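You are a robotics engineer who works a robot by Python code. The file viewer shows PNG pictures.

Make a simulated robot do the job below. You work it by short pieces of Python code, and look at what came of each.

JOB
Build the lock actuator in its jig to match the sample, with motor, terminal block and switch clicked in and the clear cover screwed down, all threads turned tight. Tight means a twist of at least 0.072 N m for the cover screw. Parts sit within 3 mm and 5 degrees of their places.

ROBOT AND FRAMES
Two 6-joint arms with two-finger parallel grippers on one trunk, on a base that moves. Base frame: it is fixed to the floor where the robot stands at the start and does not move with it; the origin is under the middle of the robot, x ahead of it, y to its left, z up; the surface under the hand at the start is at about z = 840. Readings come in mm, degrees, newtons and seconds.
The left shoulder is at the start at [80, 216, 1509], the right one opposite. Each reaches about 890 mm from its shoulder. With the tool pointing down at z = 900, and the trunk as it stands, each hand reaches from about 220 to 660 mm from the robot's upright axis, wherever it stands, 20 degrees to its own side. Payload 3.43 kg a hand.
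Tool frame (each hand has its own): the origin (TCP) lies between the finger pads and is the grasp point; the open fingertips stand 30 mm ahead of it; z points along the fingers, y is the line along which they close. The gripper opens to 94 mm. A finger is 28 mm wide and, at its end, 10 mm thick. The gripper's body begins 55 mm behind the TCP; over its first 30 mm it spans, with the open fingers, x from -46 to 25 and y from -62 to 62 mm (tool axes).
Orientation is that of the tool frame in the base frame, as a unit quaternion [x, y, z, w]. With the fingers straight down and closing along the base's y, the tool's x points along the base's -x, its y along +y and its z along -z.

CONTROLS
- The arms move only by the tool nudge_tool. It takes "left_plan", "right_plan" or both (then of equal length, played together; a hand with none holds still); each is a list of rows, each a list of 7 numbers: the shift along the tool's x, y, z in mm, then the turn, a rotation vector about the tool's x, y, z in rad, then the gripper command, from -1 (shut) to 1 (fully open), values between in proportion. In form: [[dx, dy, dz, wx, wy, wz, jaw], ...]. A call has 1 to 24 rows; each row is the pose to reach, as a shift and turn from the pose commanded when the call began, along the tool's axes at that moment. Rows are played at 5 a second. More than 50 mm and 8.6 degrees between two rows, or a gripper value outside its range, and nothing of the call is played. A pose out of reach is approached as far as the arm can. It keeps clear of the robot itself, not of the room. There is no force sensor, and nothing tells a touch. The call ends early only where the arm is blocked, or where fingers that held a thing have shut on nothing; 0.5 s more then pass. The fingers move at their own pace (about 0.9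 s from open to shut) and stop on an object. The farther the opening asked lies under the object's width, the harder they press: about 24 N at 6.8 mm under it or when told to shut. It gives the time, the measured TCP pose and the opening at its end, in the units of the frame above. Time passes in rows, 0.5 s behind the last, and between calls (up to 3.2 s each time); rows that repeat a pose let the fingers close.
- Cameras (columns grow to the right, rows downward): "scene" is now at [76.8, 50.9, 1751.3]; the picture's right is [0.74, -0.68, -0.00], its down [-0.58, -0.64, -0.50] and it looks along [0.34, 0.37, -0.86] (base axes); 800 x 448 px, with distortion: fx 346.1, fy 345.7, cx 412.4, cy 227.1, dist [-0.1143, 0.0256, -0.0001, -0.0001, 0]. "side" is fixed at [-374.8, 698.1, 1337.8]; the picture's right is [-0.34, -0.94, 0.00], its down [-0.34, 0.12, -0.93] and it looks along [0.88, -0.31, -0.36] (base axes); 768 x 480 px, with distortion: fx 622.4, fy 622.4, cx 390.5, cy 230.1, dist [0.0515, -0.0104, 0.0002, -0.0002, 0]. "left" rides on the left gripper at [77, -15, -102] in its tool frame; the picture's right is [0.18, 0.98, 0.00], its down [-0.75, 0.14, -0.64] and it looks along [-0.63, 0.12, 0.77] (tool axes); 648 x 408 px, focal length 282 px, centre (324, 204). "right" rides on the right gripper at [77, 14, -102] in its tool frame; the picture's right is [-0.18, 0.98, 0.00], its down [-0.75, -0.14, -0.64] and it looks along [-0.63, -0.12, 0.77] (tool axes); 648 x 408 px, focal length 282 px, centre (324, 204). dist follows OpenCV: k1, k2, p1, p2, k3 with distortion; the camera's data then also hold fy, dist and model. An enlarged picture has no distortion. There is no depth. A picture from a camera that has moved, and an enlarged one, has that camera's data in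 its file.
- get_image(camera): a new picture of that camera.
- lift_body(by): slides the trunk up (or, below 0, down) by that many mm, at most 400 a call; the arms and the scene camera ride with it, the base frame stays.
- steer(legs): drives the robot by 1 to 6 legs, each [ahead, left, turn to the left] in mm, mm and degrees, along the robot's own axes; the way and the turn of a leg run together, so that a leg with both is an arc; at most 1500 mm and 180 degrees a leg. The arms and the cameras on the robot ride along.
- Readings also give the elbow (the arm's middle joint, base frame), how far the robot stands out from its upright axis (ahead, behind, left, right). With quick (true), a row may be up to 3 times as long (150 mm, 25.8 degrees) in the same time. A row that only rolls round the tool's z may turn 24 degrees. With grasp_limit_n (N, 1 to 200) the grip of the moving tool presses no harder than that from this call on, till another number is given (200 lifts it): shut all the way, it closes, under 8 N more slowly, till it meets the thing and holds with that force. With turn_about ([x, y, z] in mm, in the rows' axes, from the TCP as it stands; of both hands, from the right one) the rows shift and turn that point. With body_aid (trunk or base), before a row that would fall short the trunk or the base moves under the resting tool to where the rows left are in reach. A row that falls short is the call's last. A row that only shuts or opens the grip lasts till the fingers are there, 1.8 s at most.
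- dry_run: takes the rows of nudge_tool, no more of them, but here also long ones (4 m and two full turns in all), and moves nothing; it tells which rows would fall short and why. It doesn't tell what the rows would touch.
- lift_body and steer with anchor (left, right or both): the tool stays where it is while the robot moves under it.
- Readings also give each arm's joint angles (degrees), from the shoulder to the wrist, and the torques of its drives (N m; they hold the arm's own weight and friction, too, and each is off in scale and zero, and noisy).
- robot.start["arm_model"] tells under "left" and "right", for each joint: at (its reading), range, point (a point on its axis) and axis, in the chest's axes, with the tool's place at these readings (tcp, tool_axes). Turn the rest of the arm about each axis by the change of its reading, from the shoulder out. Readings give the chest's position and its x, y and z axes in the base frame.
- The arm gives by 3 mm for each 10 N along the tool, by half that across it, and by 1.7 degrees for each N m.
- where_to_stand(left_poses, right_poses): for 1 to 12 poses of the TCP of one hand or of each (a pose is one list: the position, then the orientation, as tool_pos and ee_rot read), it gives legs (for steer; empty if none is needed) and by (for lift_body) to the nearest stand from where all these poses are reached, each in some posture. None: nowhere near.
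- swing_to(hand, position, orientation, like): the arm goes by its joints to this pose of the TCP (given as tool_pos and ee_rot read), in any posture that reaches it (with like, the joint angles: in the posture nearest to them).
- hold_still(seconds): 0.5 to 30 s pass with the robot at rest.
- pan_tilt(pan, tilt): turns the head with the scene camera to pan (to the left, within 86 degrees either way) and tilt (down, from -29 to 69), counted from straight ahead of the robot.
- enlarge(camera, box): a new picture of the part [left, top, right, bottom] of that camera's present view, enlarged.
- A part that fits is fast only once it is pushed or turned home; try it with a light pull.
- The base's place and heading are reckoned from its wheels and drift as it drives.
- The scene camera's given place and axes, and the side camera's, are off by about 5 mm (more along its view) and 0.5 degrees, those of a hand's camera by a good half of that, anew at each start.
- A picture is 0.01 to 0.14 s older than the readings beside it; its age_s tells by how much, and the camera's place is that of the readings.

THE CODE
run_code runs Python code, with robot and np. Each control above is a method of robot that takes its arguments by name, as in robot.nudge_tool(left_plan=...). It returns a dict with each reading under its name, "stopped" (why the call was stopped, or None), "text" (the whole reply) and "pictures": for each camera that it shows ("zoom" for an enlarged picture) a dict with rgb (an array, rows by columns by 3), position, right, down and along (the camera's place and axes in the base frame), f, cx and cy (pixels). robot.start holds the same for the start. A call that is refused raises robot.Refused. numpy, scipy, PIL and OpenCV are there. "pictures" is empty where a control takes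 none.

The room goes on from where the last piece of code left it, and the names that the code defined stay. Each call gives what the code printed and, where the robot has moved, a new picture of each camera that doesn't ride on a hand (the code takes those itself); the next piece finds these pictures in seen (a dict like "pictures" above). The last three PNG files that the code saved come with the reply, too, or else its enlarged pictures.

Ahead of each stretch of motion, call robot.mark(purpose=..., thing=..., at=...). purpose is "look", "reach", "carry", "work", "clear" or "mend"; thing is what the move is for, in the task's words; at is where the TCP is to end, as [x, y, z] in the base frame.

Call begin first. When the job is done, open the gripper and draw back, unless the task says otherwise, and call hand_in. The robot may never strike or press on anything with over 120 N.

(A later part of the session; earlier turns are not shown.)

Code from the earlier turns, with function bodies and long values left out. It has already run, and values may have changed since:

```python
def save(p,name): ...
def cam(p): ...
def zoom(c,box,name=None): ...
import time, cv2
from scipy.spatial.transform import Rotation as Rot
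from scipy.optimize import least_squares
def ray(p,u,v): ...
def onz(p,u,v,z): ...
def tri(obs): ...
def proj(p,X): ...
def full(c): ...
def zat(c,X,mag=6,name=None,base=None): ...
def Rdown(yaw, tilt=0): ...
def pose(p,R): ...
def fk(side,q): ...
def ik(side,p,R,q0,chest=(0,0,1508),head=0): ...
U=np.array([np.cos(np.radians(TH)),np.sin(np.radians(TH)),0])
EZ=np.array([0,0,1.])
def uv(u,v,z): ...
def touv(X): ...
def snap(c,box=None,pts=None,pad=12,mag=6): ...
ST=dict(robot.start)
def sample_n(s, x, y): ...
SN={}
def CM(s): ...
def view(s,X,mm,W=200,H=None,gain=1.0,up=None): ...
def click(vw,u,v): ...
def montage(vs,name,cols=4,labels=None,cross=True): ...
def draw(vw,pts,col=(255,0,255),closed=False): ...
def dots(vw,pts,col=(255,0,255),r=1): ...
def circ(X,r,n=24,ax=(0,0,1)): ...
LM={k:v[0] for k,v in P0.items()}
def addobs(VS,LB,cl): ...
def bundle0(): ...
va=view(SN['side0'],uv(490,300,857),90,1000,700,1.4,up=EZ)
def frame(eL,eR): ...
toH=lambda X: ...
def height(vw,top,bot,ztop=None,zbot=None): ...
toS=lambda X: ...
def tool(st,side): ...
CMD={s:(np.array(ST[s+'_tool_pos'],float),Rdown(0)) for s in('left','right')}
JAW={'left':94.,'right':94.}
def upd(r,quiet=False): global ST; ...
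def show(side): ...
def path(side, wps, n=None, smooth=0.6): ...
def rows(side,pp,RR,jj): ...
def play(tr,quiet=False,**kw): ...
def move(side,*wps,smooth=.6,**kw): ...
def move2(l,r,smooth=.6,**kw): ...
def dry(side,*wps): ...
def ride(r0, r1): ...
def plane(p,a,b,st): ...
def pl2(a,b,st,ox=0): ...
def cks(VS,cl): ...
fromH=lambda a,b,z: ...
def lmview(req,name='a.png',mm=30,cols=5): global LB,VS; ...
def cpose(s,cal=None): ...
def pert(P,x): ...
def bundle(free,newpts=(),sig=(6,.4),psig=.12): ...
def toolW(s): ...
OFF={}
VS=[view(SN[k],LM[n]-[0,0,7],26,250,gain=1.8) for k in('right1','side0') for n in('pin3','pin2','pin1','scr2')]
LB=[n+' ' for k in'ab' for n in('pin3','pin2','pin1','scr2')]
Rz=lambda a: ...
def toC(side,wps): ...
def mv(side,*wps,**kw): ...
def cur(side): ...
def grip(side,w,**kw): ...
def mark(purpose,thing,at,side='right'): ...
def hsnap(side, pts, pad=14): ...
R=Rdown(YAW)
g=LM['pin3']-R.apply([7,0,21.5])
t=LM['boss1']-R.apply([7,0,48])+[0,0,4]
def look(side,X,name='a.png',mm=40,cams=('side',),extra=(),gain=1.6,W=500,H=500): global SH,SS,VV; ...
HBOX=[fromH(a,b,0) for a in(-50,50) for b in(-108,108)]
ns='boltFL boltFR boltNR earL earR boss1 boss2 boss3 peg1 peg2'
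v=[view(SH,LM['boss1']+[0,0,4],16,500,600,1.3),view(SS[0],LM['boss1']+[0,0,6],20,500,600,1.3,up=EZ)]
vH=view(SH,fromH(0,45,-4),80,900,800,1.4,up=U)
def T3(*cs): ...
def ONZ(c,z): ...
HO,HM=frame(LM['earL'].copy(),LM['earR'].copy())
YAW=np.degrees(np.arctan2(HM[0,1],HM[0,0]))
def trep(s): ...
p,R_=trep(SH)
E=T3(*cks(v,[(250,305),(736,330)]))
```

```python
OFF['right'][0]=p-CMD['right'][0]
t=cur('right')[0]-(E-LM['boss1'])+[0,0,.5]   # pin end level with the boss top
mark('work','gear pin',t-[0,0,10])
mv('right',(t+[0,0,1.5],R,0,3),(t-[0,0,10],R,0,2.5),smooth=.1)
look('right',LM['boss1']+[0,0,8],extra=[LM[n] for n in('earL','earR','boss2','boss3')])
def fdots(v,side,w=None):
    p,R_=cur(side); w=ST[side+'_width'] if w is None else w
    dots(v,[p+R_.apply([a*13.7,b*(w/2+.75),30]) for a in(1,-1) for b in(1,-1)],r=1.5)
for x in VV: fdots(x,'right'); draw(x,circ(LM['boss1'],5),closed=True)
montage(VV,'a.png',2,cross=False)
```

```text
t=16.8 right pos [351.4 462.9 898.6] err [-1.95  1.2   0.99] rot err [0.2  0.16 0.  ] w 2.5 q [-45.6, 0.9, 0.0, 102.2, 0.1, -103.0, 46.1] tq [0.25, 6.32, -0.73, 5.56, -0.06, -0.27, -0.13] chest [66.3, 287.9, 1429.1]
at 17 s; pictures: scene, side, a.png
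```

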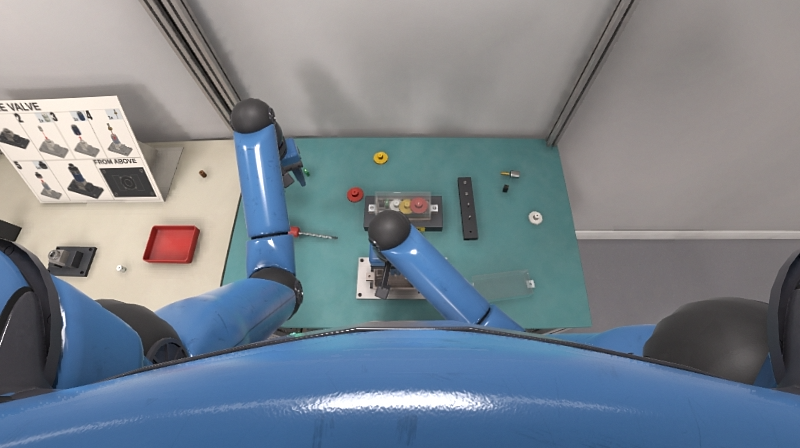

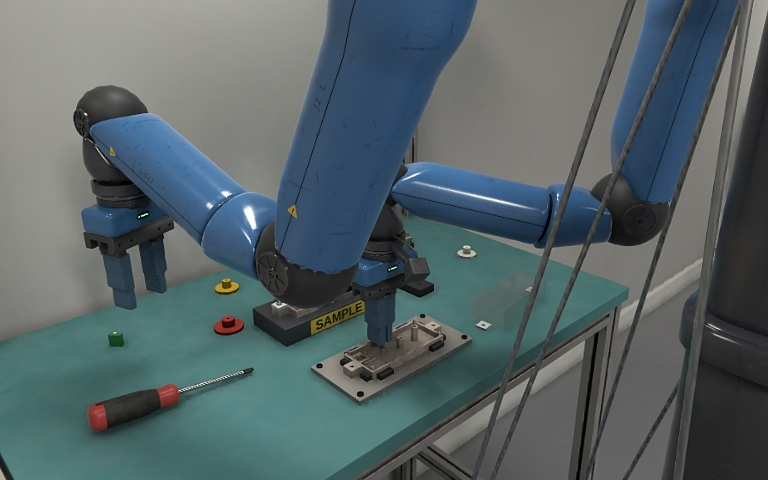

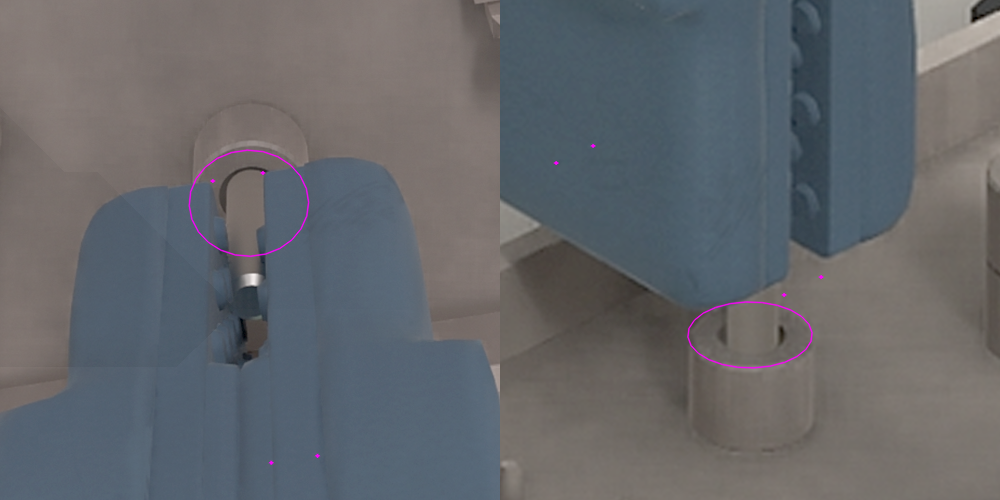

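```python
def mosaic(s):
    if 'mos' in s: return s['mos']
    f=s['tiles'][0]['f']; W,H=648*6,408*6
    base=cv2.resize(s['rgb'],(W,H),interpolation=cv2.INTER_LINEAR).astype('f4'); out=base.copy(); ok=np.zeros((H,W),bool)
    for t in s['tiles']:
        x0=int(round(W/2-t['cx']));y0=int(round(H/2-t['cy'])); im=t['rgb'].astype('f4'); h,w=im.shape[:2]
        if abs(t['f']-f)>1 or x0<0 or y0<0 or x0+w>W or y0+h>H: continue
        im*=base[y0:y0+h,x0:x0+w].mean((0,1))/im.mean((0,1)); out[y0+2:y0+h-2,x0+2:x0+w-2]=im[2:-2,2:-2]; ok[y0+2:y0+h-2,x0+2:x0+w-2]=True
    blue=cv2.dilate(((base[...,2]>1.35*base[...,0])&(base[...,2]>1.12*base[...,1])).astype('u1'),np.ones((25,25),'u1'))>0
    yy=np.arange(H)[:,None]/6;xx=np.arange(W)[None]/6
    body=yy>(272-(xx-150)*.115 if s['cam']=='right' else 230+(xx-130)*.115)
    g=cv2.GaussianBlur(np.log(out[...,0]+8),(0,0),1.3)
    s['mos']=(cv2.Sobel(g,cv2.CV_32F,1,0)/8,cv2.Sobel(g,cv2.CV_32F,0,1)/8,(ok&~blue&~body).astype('f4'),f); return s['mos']
def segpts(segs,step=1.5):
    P=[];T=[]
    for a,b in segs:
        a=np.array(a,float);b=np.array(b,float);L=np.linalg.norm(b-a);n=max(int(L/step),1)
        P+=[a+(b-a)*(i+.5)/n for i in range(n)];T+=[(b-a)/L]*n
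    return np.array(P),np.array(T)
def loop(pts): return list(zip(pts,list(pts[1:])+[pts[0]]))
def hsegs():
    S=[]
    for k in(1,-1):
        S+=[((30*k,-66,0),(30*k,66,0)),((27.5*k,-60,0),(27.5*k,60,0)),((-22,66.5*k,0),(22,66.5*k,0)),((-9,87*k,0),(9,87*k,0))]
        for m in(1,-1): S+=[((9*m,70*k,0),(9*m,87*k,0)),((10*m,69*k,0),(30*m,69*k,0))]
        S+=loop(circ((0,79.05*k,0),3.1,16))
    return S
def rm(im,q): return cv2.remap(im,(q[...,0]-.5).astype('f4'),(q[...,1]-.5).astype('f4'),cv2.INTER_LINEAR)
def fitcam(s,segs=None,rng=3.5,sig=(1.5,.25),quiet=False):
    gx,gy,ok,f=mosaic(s); P,T=segpts(segs if segs is not None else [(fromH(*a),fromH(*b)) for a,b in hsegs()]); P0=cpose(s); c0=np.array([1944,1224.])
    def pj(x,X): o,M=pert(P0,x); d=(X-o)@M; return d[:,:2]/d[:,2:]*f+c0
    x=np.zeros(6); q=pj(x,P); tq=pj(x,P+.1*T)-q; tq/=np.linalg.norm(tq,axis=1)[:,None]; nq=np.c_[-tq[:,1],tq[:,0]]
    def G(Q): return (rm(gx,Q)*nq[:,None,0]+rm(gy,Q)*nq[:,None,1])*(rm(ok,Q)>.99)
    gr=np.array([[a,b,0,0,0,0] for a in np.arange(-rng,rng+.01,.2) for b in np.arange(-rng,rng+.01,.2)])
    sc=np.minimum(np.abs(G(np.stack([pj(g_,P) for g_ in gr],1))),.02).sum(0); x=gr[sc.argmax()].copy()
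    for wdw in(9,6,4,3):
        q=pj(x,P); d=np.arange(-wdw,wdw+.01,.25)
        g=np.abs(np.mean([G(q[:,None]+d[None,:,None]*nq[:,None]+k*tq[:,None]) for k in(-4,0,4)],0)); i=(g*np.exp(-.5*(d/wdw)**2)).argmax(1); gm=g[np.arange(len(i)),i]
        k=(gm>.006)&(i>0)&(i<len(d)-1); tg=q+d[i][:,None]*nq
        def fn(x):
            r=((pj(x,P[k])-tg[k])*nq[k]).sum(1); return np.r_[np.sign(r)*np.sqrt(np.log1p(r*r))*.6,x/np.repeat(sig,3)]
        x=least_squares(fn,x).x
    r=((pj(x,P[k])-tg[k])*nq[k]).sum(1); s['pose']=pert(P0,x); del s['mos']
    if not quiet: print('fit',k.sum(),'of',len(k),'inl',(np.abs(r)<1.2).sum(),'med px',np.median(np.abs(r)).round(2),'x',x)
    return trep(s)
s3=dict(SN['r3']); fitcam(s3)
HB2=[fromH(a,b,0) for a in(-31,31) for b in(-88,88)]
def where(side,extra=(),segs=None):
    global SH
    SH=hsnap(side,[HB2]+list(extra),pad=8); return fitcam(SH,segs)
p,R_=where('right'); print('pin end',toH(p+R_.apply([7.3,0,47.6])))
v=view(SH,fromH(0,0,0),200,1000,500,1.4,up=U)
for a,b in hsegs(): draw(v,[fromH(*a),fromH(*b)])
save(v,'a.png')
```

```text
fit 312 of 546 inl 272 med px 0.29 x [-0.46 -0.11 -0.3   0.05 -0.15 -0.01]
toolW [352.95 457.84 911.33] off [-0.76 -4.44 -0.24] rot [-0.15 -0.25 -0.31] | vs reading [-0.35 -4.66  0.93]
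fit 292 of 546 inl 229 med px 0.69 x [ 3.26 -0.38 -0.85 -0.08 -0.17 -0.08]
toolW [356.37 456.67 896.8 ] off [ 3.02 -5.02 -0.81] rot [-0.08 -0.17 -0.28] | vs reading [ 4.97 -6.23 -1.8 ]
pin end [ 10.    14.14 -11.59]
at 17 s; pictures: a.png
```

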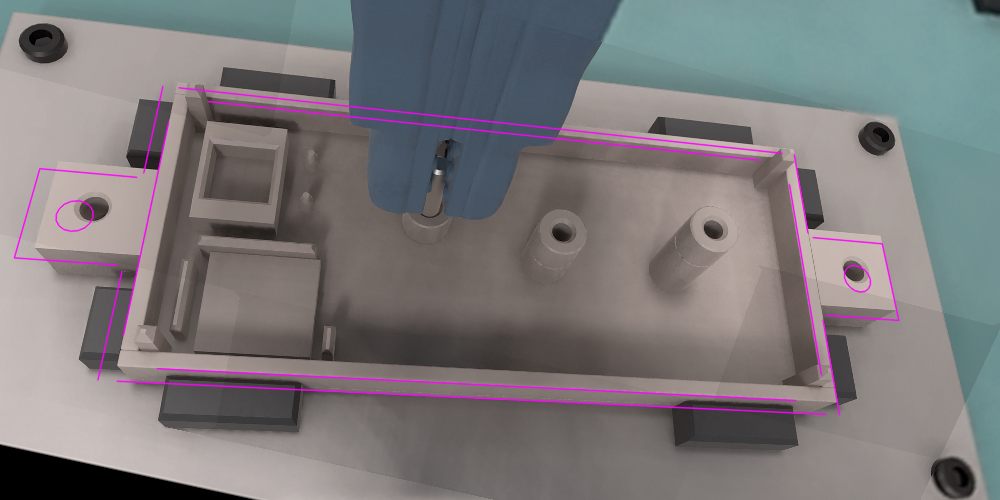

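```python
def fitcam(s,segs=None,rng=3.0,zr=(-2.5,9),sig=(1.5,.25),quiet=False):
    gx,gy,ok,f=mosaic(s); P,T=segpts(segs if segs is not None else [(fromH(*a),fromH(*b)) for a,b in hsegs()]); P0=cpose(s); c0=np.array([1944,1224.])
    def pj(x,X): o,M=pert(P0,x); d=(X-o)@M; return d[...,:2]/d[...,2:]*f+c0
    x=np.zeros(6); q=pj(x,P); tq=pj(x,P+.1*T)-q; tq/=np.linalg.norm(tq,axis=1)[:,None]; nq=np.c_[-tq[:,1],tq[:,0]]
    def G(Q): return (rm(gx,Q)*nq[:,None,0]+rm(gy,Q)*nq[:,None,1])*(rm(ok,Q)>.99)
    gr=np.array([[a,b,c] for a in np.arange(-rng,rng+.01,.25) for b in np.arange(-rng,rng+.01,.25) for c in np.arange(zr[0],zr[1],.4)])
    sc=np.concatenate([np.minimum(np.abs(G(pj(x,P[:,None]-g_[None]))),.02).sum(0) for g_ in np.array_split(gr,len(gr)//4000+1)])
    x0=np.r_[gr[sc.argmax()],0,0,0]; x=x0.copy()
    for wdw in(9,6,4,3):
        q=pj(x,P); d=np.arange(-wdw,wdw+.01,.25)
        g=np.abs(np.mean([G(q[:,None]+d[None,:,None]*nq[:,None]+k*tq[:,None]) for k in(-4,0,4)],0)); i=(g*np.exp(-.5*(d/wdw)**2)).argmax(1); gm=g[np.arange(len(i)),i]
        k=(gm>.006)&(i>0)&(i<len(d)-1); tg=q+d[i][:,None]*nq
        def fn(x):
            r=((pj(x,P[k])-tg[k])*nq[k]).sum(1); return np.r_[np.sign(r)*np.sqrt(np.log1p(r*r))*.6,(x-x0)/np.repeat(sig,3)]
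        x=least_squares(fn,x).x
    r=((pj(x,P[k])-tg[k])*nq[k]).sum(1); s['pose']=pert(P0,x); del s['mos']
    if not quiet: print('fit',k.sum(),'of',len(k),'inl',(np.abs(r)<1.2).sum(),'med px',np.median(np.abs(r)).round(2),'x',x)
    return trep(s)
p,R_=where('right'); print('pin end',toH(p+R_.apply([7.3,0,47.6])))
v=view(SH,fromH(0,0,0),200,800,400,1.4,up=U)
for a,b in hsegs(): draw(v,[fromH(*a),fromH(*b)])
save(v,'a.png')
```

```text
fit 302 of 546 inl 237 med px 0.42 x [ 0.03  0.39  2.13 -0.28  0.   -0.11]
toolW [352.84 457.04 899.48] off [-0.51 -4.66  1.87] rot [-0.28  0.   -0.31] | vs reading [ 1.44 -5.86  0.88]
pin end [ 6.71 15.78 -8.88]
at 17 s; pictures: a.png
```

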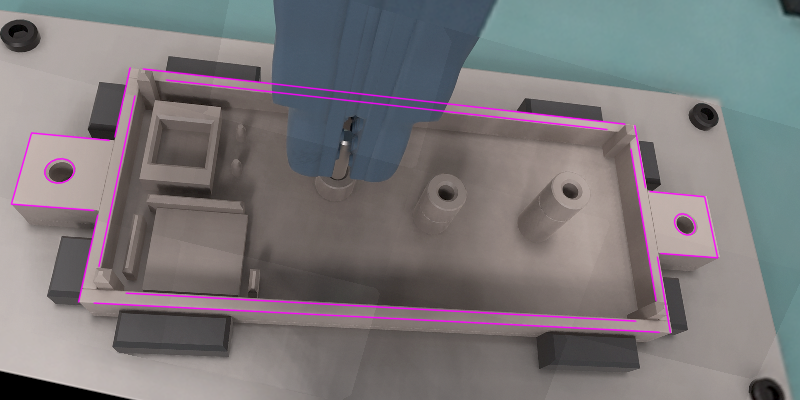

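```python
seat=cur('right')[0].copy(); seat[2]=p[2]
mark('work','gear pin',seat)
def zrows(side,base,dzs,R=None,w=None,**kw):
    R=cur(side)[1] if R is None else R; n=len(dzs)
    return play({side:(np.array([np.array(base)+[0,0,d]-OFF[side][0] for d in dzs]),Rot.concatenate([OFF[side][1].inv()*R]*n),np.full(n,JAW[side] if w is None else w,float))},**kw)
zrows('right',seat,[-3.5,-4.5,-4.5,-1,1.8])
p,R_=where('right'); print('pin end',toH(p+R_.apply([7.3,0,47.6])))
look('right',LM['boss1']+[0,0,8],H=400)
```

```text
t=18.2 right pos [351.4 461.8 899.6] err [-1.95  0.1  -1.84] rot err [-0.02  0.11  0.  ] w 2.5 q [-45.7, 1.0, 0.0, 102.4, 0.0, -103.5, 46.1] tq [0.05, 8.46, -0.59, 7.81, 0.08, -0.16, -0.11] chest [66.3, 287.9, 1429.0]
fit 330 of 546 inl 274 med px 0.39 x [-1.1  -0.25  0.59 -0.06 -0.16 -0.05]
toolW [351.98 456.86 902.06] off [-1.38 -4.83  0.62] rot [-0.06 -0.16 -0.25] | vs reading [ 0.58 -4.94  2.46]
pin end [ 6.04 16.07 -6.33]
at 18 s; pictures: scene, side, a.png
```

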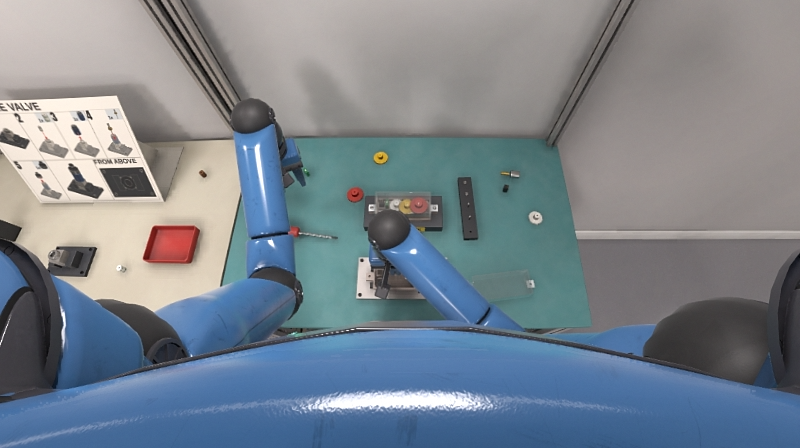

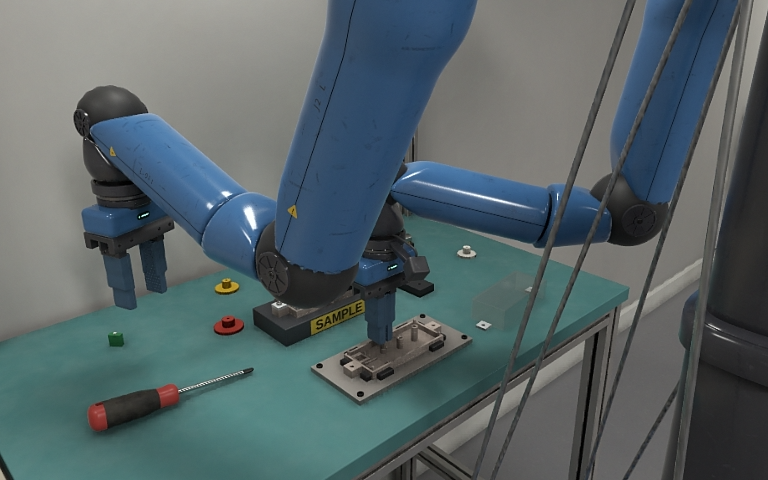

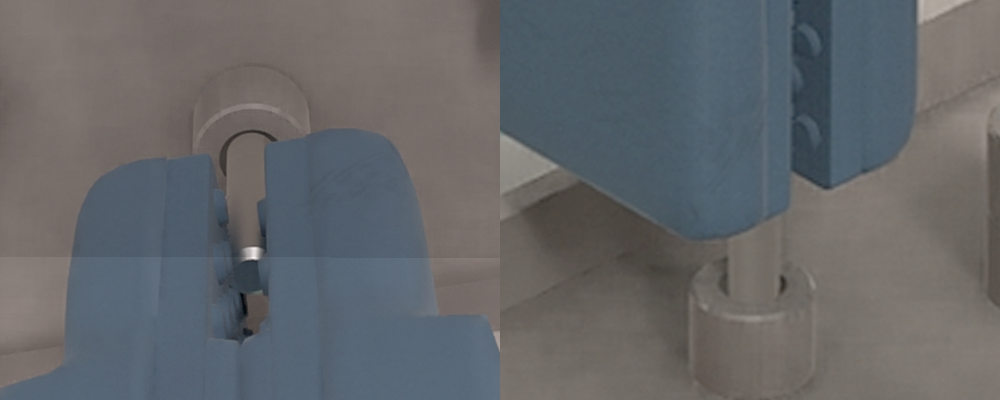

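```python
zrows('right',seat,[-1,-4,-6.5,-8,-8])
p,R_=where('right'); print('pin end',toH(p+R_.apply([7.3,0,47.6])))
look('right',LM['boss1']+[0,0,8],H=400); SN['r4']=hsnap('right',[HB2])
zrows('right',seat,[-4,0,1.8])
p,R_=where('right'); print('pin end',toH(p+R_.apply([7.3,0,47.6])))
look('right',LM['boss1']+[0,0,8],'b.png',H=400)
```

```text
t=19.3 right pos [352.9 464.1 896.6] err [-0.45  2.4   4.96] rot err [0.07 0.25 0.  ] w 2.7 q [-45.6, 1.1, 0.0, 101.5, 0.1, -102.6, 46.0] tq [-0.36, 4.08, -0.45, 3.2, 0.08, 0.48, -0.18] chest [66.4, 287.2, 1429.4]
fit 288 of 546 inl 236 med px 0.3 x [ 0.45  0.85  5.66 -0.16  0.12 -0.09]
toolW [353.04 457.75 896.92] off [-0.31 -3.95  5.28] rot [-0.16  0.12 -0.29] | vs reading [ 0.14 -6.35  0.32]
pin end [  7.13  16.48 -11.43]
t=20.2 right pos [352.1 461.6 899.2] err [-1.25 -0.1  -2.24] rot err [ 0.05 -0.22 -0.11] w 2.7 q [-45.8, 0.9, 0.0, 102.6, -0.1, -103.4, 46.2] tq [-0.33, 7.28, -0.68, 6.98, 0.66, -0.33, -0.1] chest [66.2, 289.0, 1428.6]
fit 337 of 546 inl 263 med px 0.36 x [ 0.48  1.09 -1.74 -0.3   0.08 -0.09]
toolW [353.14 457.74 899.32] off [-0.21 -3.96 -2.12] rot [-0.3   0.08 -0.29] | vs reading [ 1.04 -3.86  0.12]
pin end [ 7.19 16.31 -9.02]
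at 20 s; pictures: scene, side, a.png, b.png
```

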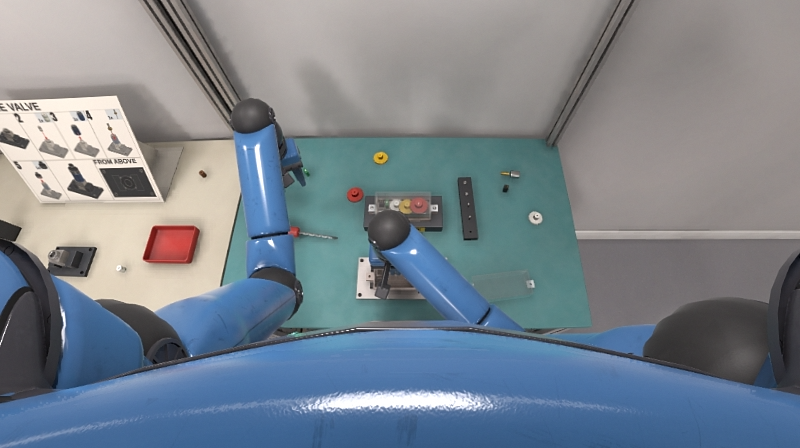

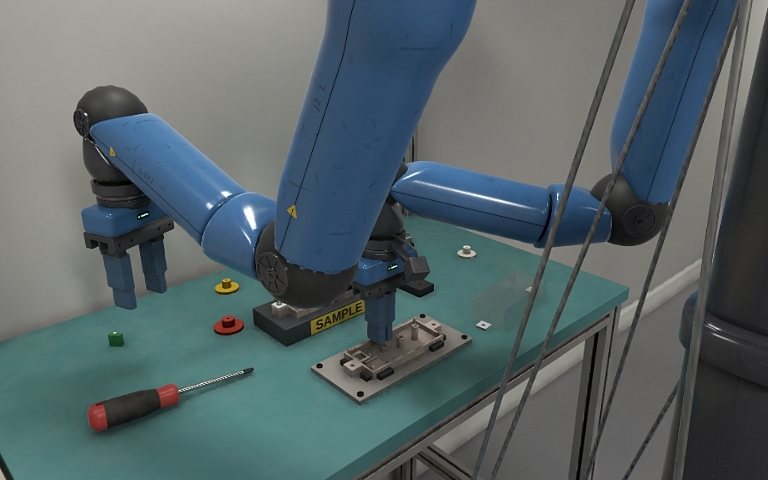

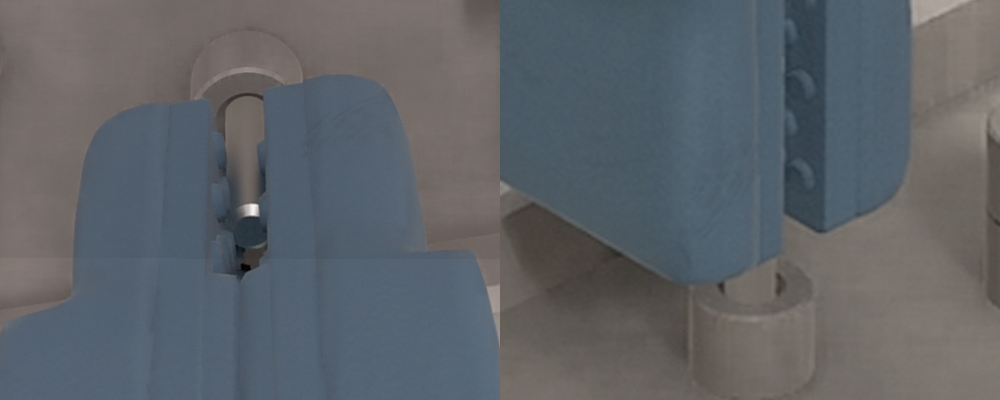

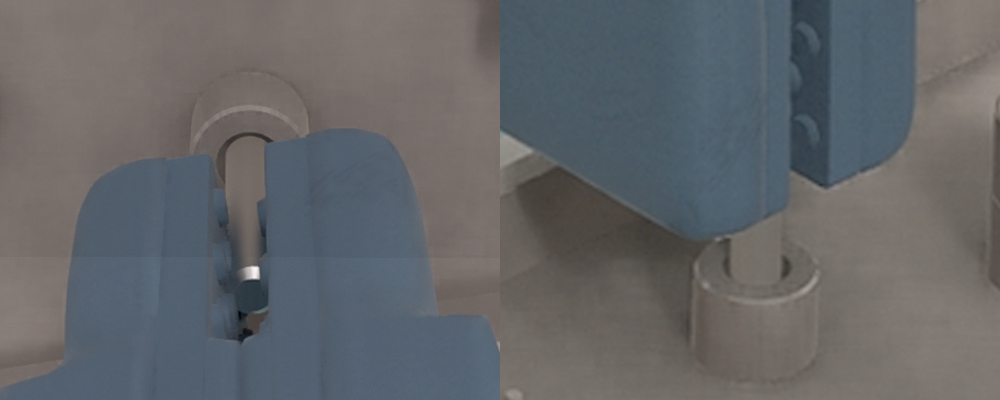

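```python
zrows('right',seat,[-1.5,-3.2],quiet=True)
mark('clear','gear pin',seat+[0,0,40])
grip('right',14,quiet=True)
R=Rdown(YAW); g=LM['pin2']-R.apply([7,0,21.5])
OFF_J=OFF['right'][0].copy(); OFF_K=np.array([-1.11,-5.2,.19])
c=cur('right')[0]; d=OFF_J-OFF_K
mark('reach','gear pin',g)
mv('right',(c+[0,0,32],R,14,20),(g+d+[0,0,36],R,14,40),(g+d,R,14,14))
OFF['right'][0]=OFF_K.copy()
look('right',LM['pin2']-[0,0,4],None,H=400,gain=1.9)
for x in VV: dots(x,[LM['pin2']],r=1.5)
s=snap('side',pts=[HB2]); v=view(s,LM['boss1']+[0,0,8],60,500,400,1.4,up=EZ); draw(v,circ(LM['boss1'],5),closed=True); draw(v,circ(LM['boss2'],5),closed=True);dots(v,[LM['boss1']+[0,0,18]])
montage([VV[0],v],'a.png',2,cross=False)
```

```text
t=24.5 right pos [563.5 351.7 888.7] err [-1.31  0.94 -3.31] rot err [ 0.02 -0.11 -0.06] w 13.5 q [-10.1, 7.9, 0.0, 92.4, 0.0, -100.2, 10.5] tq [-0.02, 9.92, -0.73, 7.29, 0.04, 0.08, -0.07] chest [66.6, 287.8, 1428.3]
at 25 s; pictures: scene, side, a.png
```

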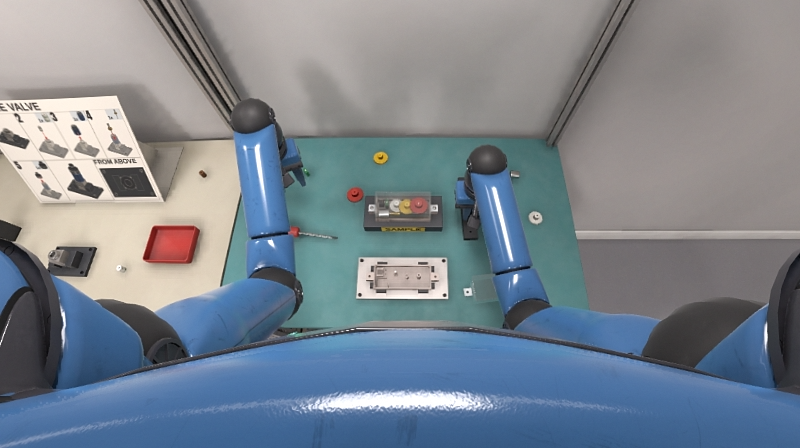

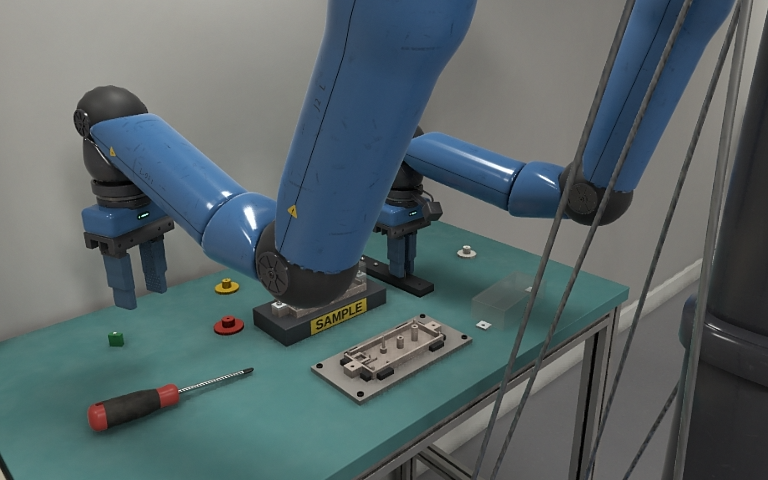

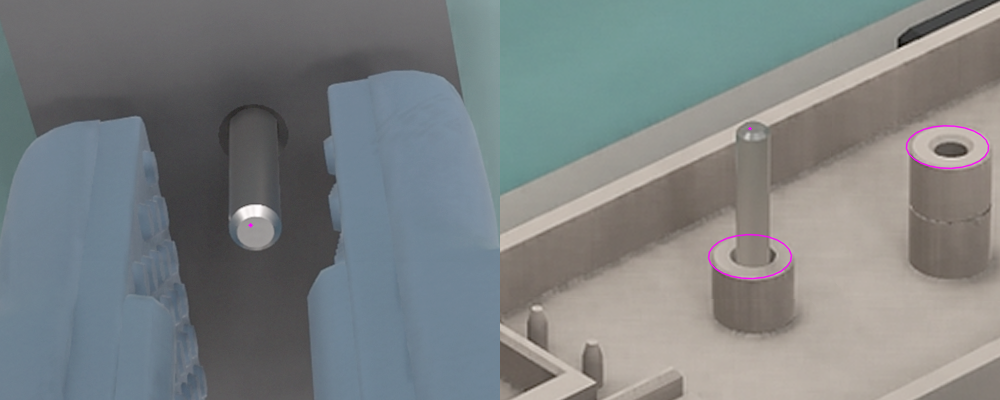

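```python
def carry_pin(boss):
    global p,R_,v
    g=cur('right')[0]; grip('right',0,quiet=True)
    t=LM[boss]-R.apply([7.2,0,47.4])+[0,0,3.5]
    OFF['right'][0]=OFF_J.copy(); c=cur('right')[0]
    mark('carry','gear pin',t-[0,0,11.5])
    mv('right',(c+[0,0,18],R,0,12),(c+[0,0,52],R,0,25),([t[0],t[1],c[2]+52],R,0,40),(t,R,0,12))
    p,R_=where('right'); s=snap('side',pts=[LM[boss]])
    v=[view(SH,LM[boss]+[0,0,4],16,500,500,1.3),view(s,LM[boss]+[0,0,5],20,500,500,1.3,up=EZ)]
    for x in v: x['rgb']=cv2.normalize(x['rgb'],None,0,255,cv2.NORM_MINMAX)
    e=p+R_.apply([7.2,0,46.9]); print('expected end',e-LM[boss])
    for x in v: dots(x,circ(e,2,12),r=1); dots(x,circ(LM[boss],2.8,12),(0,255,0),r=1)
    montage(v,'a.png',2,cross=False)
carry_pin('boss2')
```

```text
t=28.4 right pos [355.2 435.4 918.2] err [-2.35  0.67 -0.49] rot err [ 0.02 -0.11 -0.06] w 2.9 q [-43.5, -2.3, 0.0, 109.5, -0.1, -107.1, 43.9] tq [-0.25, 6.6, -0.98, 6.59, -0.03, 0.17, -0.11] chest [66.5, 287.9, 1428.4]
fit 307 of 546 inl 270 med px 0.28 x [-0.82 -0.18  0.52 -0.03 -0.32 -0.03]
toolW [356.73 430.06 919.47] off [-0.81 -4.67  0.78] rot [-0.03 -0.32 -0.23] | vs reading [ 1.53 -5.34  1.27]
expected end [ 0.03 -0.28  4.91]
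at 28 s; pictures: scene, side, a.png
```

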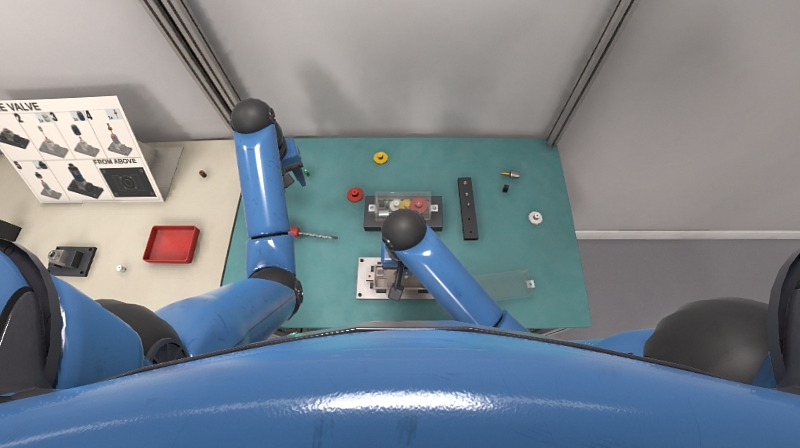

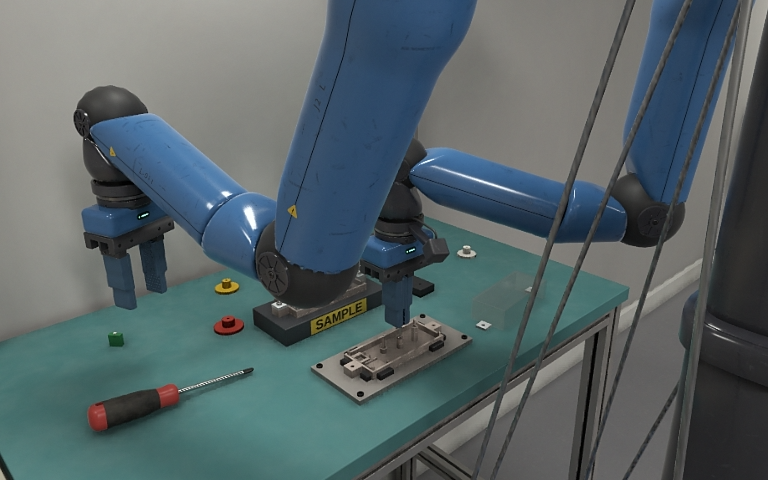

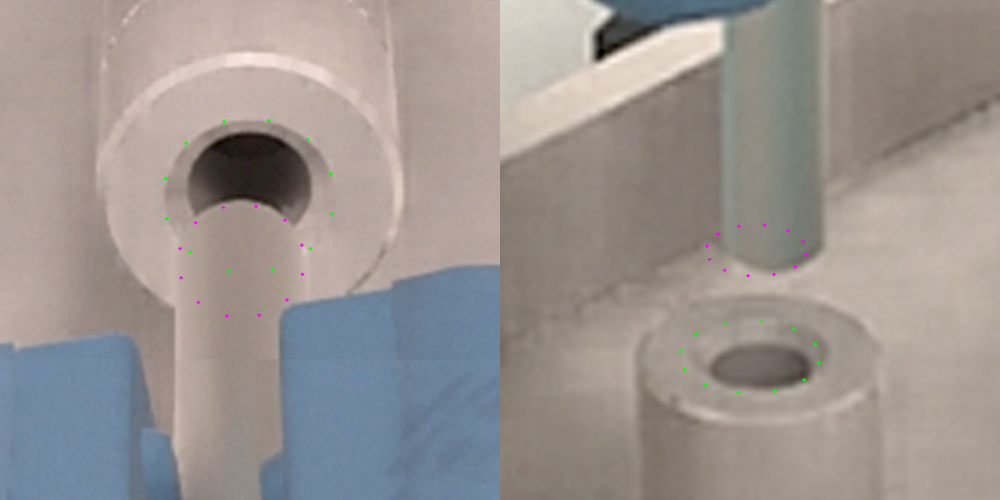

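```python
def seat_pin(boss,hole,end):
    global t,p,R_
    Hh=T3(*cks(v,hole)); E=T3(*cks(v,end)); print('pin end - hole',E-Hh)
    OFF['right'][0]=p-CMD['right'][0]
    t=cur('right')[0]-(E-Hh)+[0,0,.5]
    mark('work','gear pin',t-[0,0,10])
    zrows('right',t,[2.5,1,-1.5,-4.5,-7.5,-10.5,-13,-15,-15.5])
    p,R_=where('right'); print('depth of hand',p[2]-t[2])
    z=p[2]-t[2]; zrows('right',t,[z-2,z+1.3])
    p2,_=where('right'); print('after pull, against housing',p2[2]-t[2])
    look('right',LM[boss]+[0,0,8],None,H=400); draw(VV[1],circ(LM[boss],5),closed=True); montage(VV,'a.png',2,cross=False)
    return z
z=seat_pin('boss2',[(249,196),(760,358)],[(241,257),(773,244)])
```

```text
pin end - hole [-0.38 -0.41  5.46]
t=30.3 right pos [356.  435.9 902.5] err [-1.92  0.76  4.27] rot err [ 0.05 -0.22 -0.06] w 3.0 q [-43.5, -2.5, 0.0, 106.7, -0.1, -104.2, 43.9] tq [-0.33, 3.53, -0.4, 3.41, 0.34, 0.63, -0.1] chest [66.1, 287.1, 1428.1]
fit 305 of 546 inl 241 med px 0.31 x [-0.4   0.27  4.92 -0.05 -0.    0.03]
toolW [356.71 430.69 903.92] off [-1.22 -4.45  5.69] rot [-0.05 -0.   -0.17] | vs reading [ 0.71 -5.21  1.42]
depth of hand -10.593662373417828
t=31.0 right pos [356.9 436.4 903.1] err [-1.02  1.26 -1.34] rot err [ 0.02 -0.11 -0.06] w 2.9 q [-43.5, -2.6, 0.0, 107.0, -0.1, -104.4, 43.9] tq [-0.19, 6.55, -0.7, 6.76, -0.04, 0.21, -0.09] chest [66.5, 287.5, 1426.7]
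fit 312 of 546 inl 237 med px 0.46 x [-0.27  0.46 -0.69 -0.24 -0.04 -0.06]
toolW [356.94 430.43 904.49] off [-0.99 -4.71  0.06] rot [-0.24 -0.04 -0.26] | vs reading [ 0.04 -5.97  1.39]
after pull, against housing -10.020436588384428
at 31 s; pictures: scene, side, a.png
```

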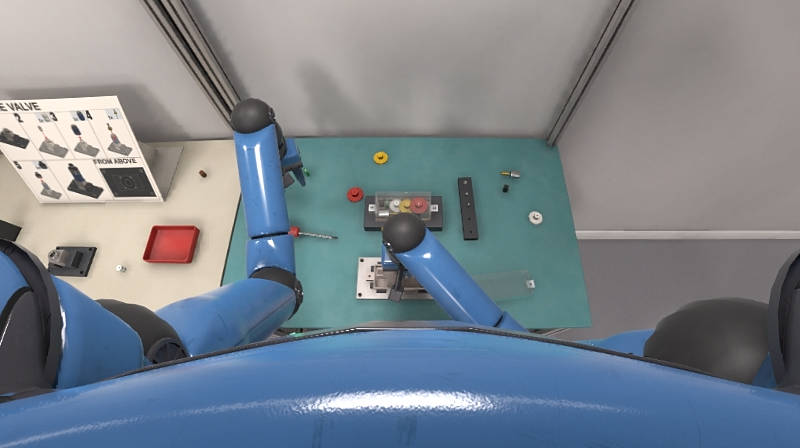

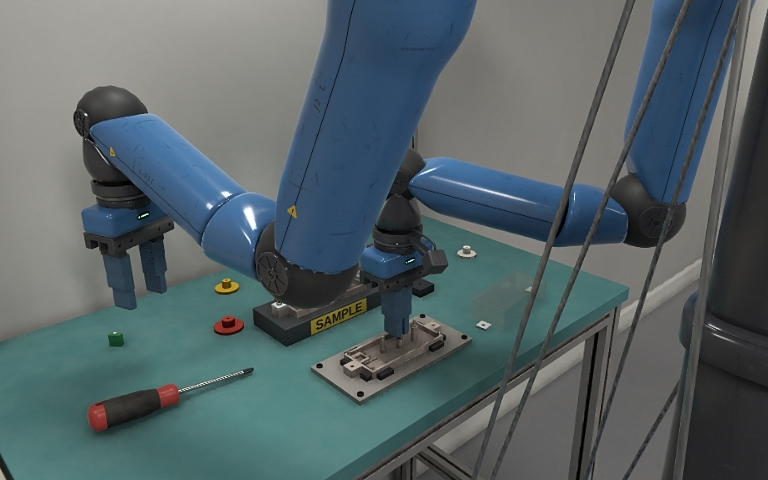

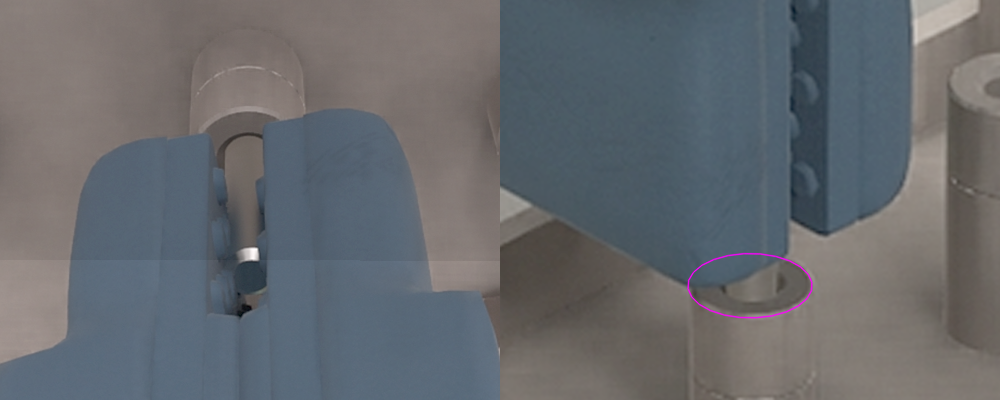

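```python
zrows('right',t,[z+3.2])
p2,_=where('right'); print('after pull, against housing',p2[2]-t[2])
look('right',LM['boss2']+[0,0,8],None,H=400); draw(VV[1],circ(LM['boss2'],5),closed=True); montage(VV,'a.png',2,cross=False)
```

```text
t=31.5 right pos [356.2 436.2 905. ] err [-1.72  1.06 -1.34] rot err [ 0.02 -0.11  0.05] w 2.9 q [-43.6, -2.6, 0.0, 107.4, -0.1, -104.7, 44.0] tq [0.03, 7.32, -1.04, 7.04, 0.15, 0.02, -0.16] chest [66.5, 287.4, 1426.9]
fit 292 of 546 inl 263 med px 0.27 x [-1.06 -0.01 -1.63 -0.05 -0.35 -0.  ]
toolW [356.67 430.38 905.93] off [-1.26 -4.76 -0.4 ] rot [-0.05 -0.35 -0.2 ] | vs reading [ 0.47 -5.82  0.93]
after pull, against housing -8.580980548846242
at 32 s; pictures: scene, side, a.png
```

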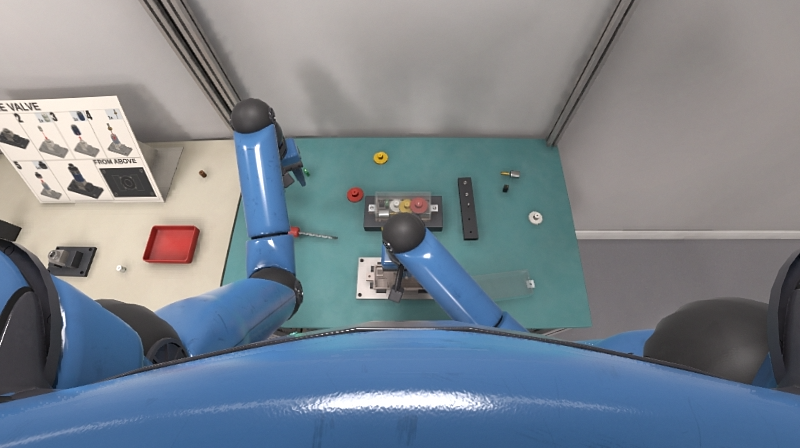

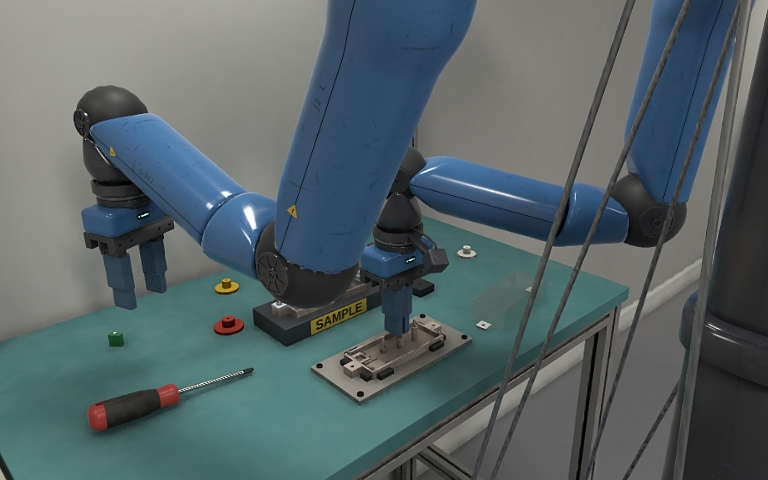

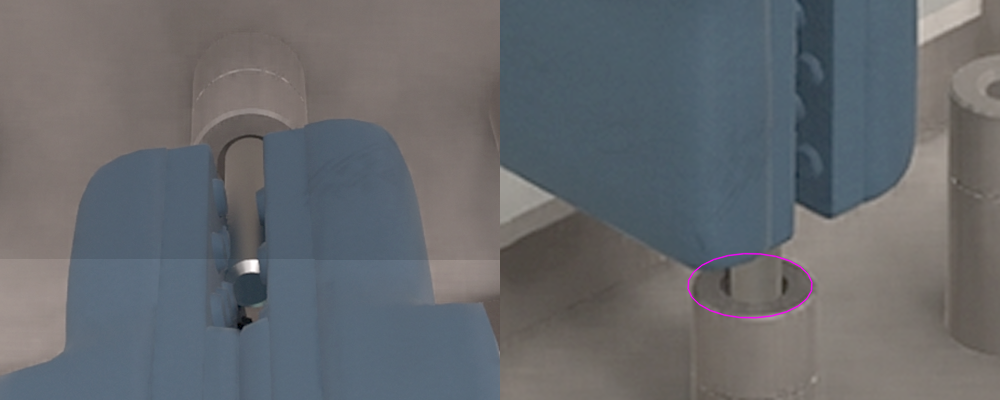

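```python
zrows('right',t,[z,z-3,z-5.5,z-6,z-2])
mark('clear','gear pin',t+[0,0,30])
grip('right',14,quiet=True)
g=LM['pin1']-R.apply([7,0,21.5]); OFF_K=np.array([-1.3,-5.6,-.3])
c=cur('right')[0]; d=OFF['right'][0]-OFF_K
mark('reach','gear pin',g)
mv('right',(c+[0,0,28],R,14,20),(uv(585,130,935),R,14,40),(g+d+[0,0,32],R,14,35),(g+d,R,14,14))
OFF['right'][0]=OFF_K.copy()
look('right',LM['pin1']-[0,0,4],None,H=400,gain=1.9)
for x in VV: dots(x,[LM['pin1']],r=1.5)
save(VV[0],'b.png')
s=snap('side',pts=[HB2]); vv=[view(s,LM[b]+[0,0,9],20,400,500,1.4,up=EZ) for b in('boss1','boss2')]
for x,b in zip(vv,('boss1','boss2')): dots(x,circ(LM[b],5,12)); dots(x,circ(LM[b]+[0,0,18],1.5,8))
montage(vv,'a.png',2,cross=False)
```

```text
t=32.8 right pos [356.3 436.6 901.5] err [-1.62  1.46  0.36] rot err [-0.09 -0.14 -0.06] w 2.9 q [-43.6, -2.6, 0.0, 106.7, -0.2, -104.0, 44.0] tq [-0.22, 5.56, -0.56, 5.79, 0.42, 0.22, -0.09] chest [66.7, 287.4, 1426.8]
t=37.1 right pos [596.5 366.3 890.6] err [-1.01 -0.49 -1.87] rot err [0.   0.   0.05] w 13.8 q [-9.3, 13.8, 0.0, 84.7, 0.0, -98.5, 9.7] tq [0.02, 12.11, -0.69, 7.17, -0.01, 0.07, -0.07] chest [66.4, 287.3, 1426.9]
at 37 s; pictures: scene, side, b.png, a.png
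```

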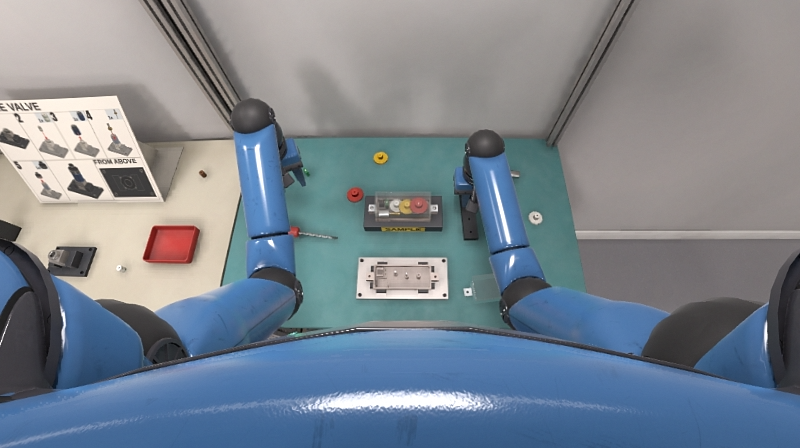

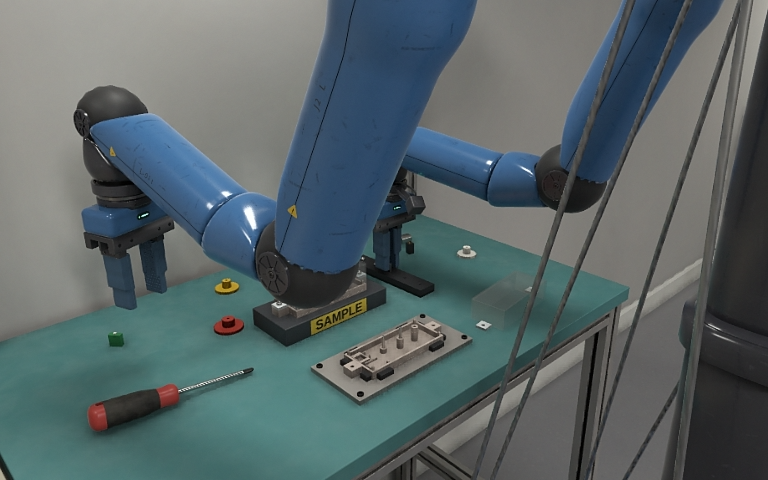

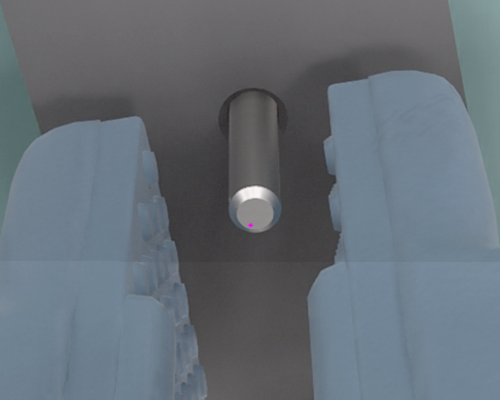

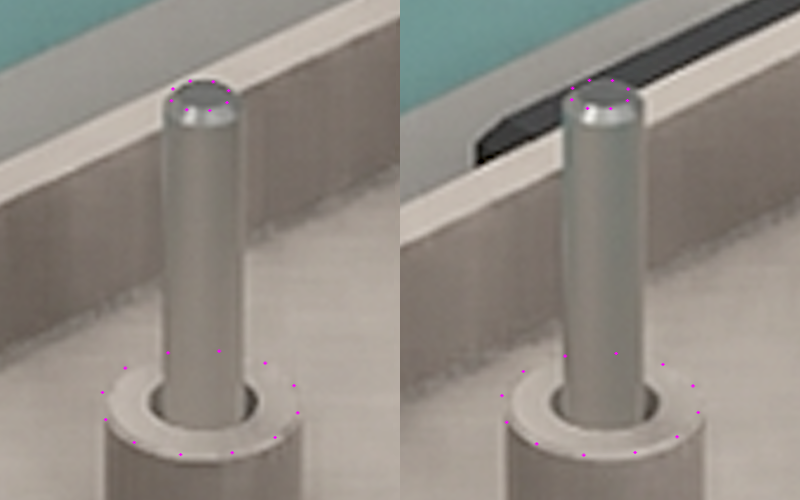

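```python
OFF_J=np.array([-0.9,-4.7,0.2])
def carry_pin(boss,px=7.2,pz=47.4):
    global p,R_,v
    grip('right',0,quiet=True)
    t=LM[boss]-R.apply([px,0,pz])+[0,0,3.5]
    OFF['right'][0]=OFF_J.copy(); c=cur('right')[0]
    mark('carry','gear pin',t-[0,0,11.5])
    mv('right',(c+[0,0,18],R,0,12),(c+[0,0,40],R,0,25),(uv(575,135,940),R,0,40),([t[0],t[1],942],R,0,35),(t,R,0,12))
    p,R_=where('right'); s=snap('side',pts=[LM[boss]])
    v=[view(SH,LM[boss]+[0,0,4],16,500,500,1.3),view(s,LM[boss]+[0,0,5],20,500,500,1.3,up=EZ)]
    for x in v: x['rgb']=cv2.normalize(x['rgb'],None,0,255,cv2.NORM_MINMAX)
    e=p+R_.apply([px,0,pz-.5]); print('expected end',e-LM[boss])
    for x in v: dots(x,circ(e,2,12),r=1); dots(x,circ(LM[boss],2.8,12),(0,255,0),r=1)
    montage(v,'a.png',2,cross=False)
carry_pin('boss3',8,47.6)
```

```text
t=40.6 right pos [369.  409.1 924.6] err [-1.22  0.33 -0.93] rot err [-0.11 -0.02 -0.06] w 2.6 q [-39.7, -4.9, 0.0, 113.3, 0.0, -108.5, 40.1] tq [0.55, 5.5, -1.11, 7.75, 0.12, 0.12, -0.18] chest [66.3, 287.3, 1426.9]
fit 338 of 546 inl 237 med px 0.4 x [-0.76  0.15  0.26 -0.09 -0.04  0.01]
toolW [368.63 404.08 926.01] off [-1.58 -4.69  0.48] rot [-0.09 -0.04 -0.19] | vs reading [-0.37 -5.02  1.41]
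expected end [-0.65 -0.06  4.28]
at 41 s; pictures: scene, side, a.png
```

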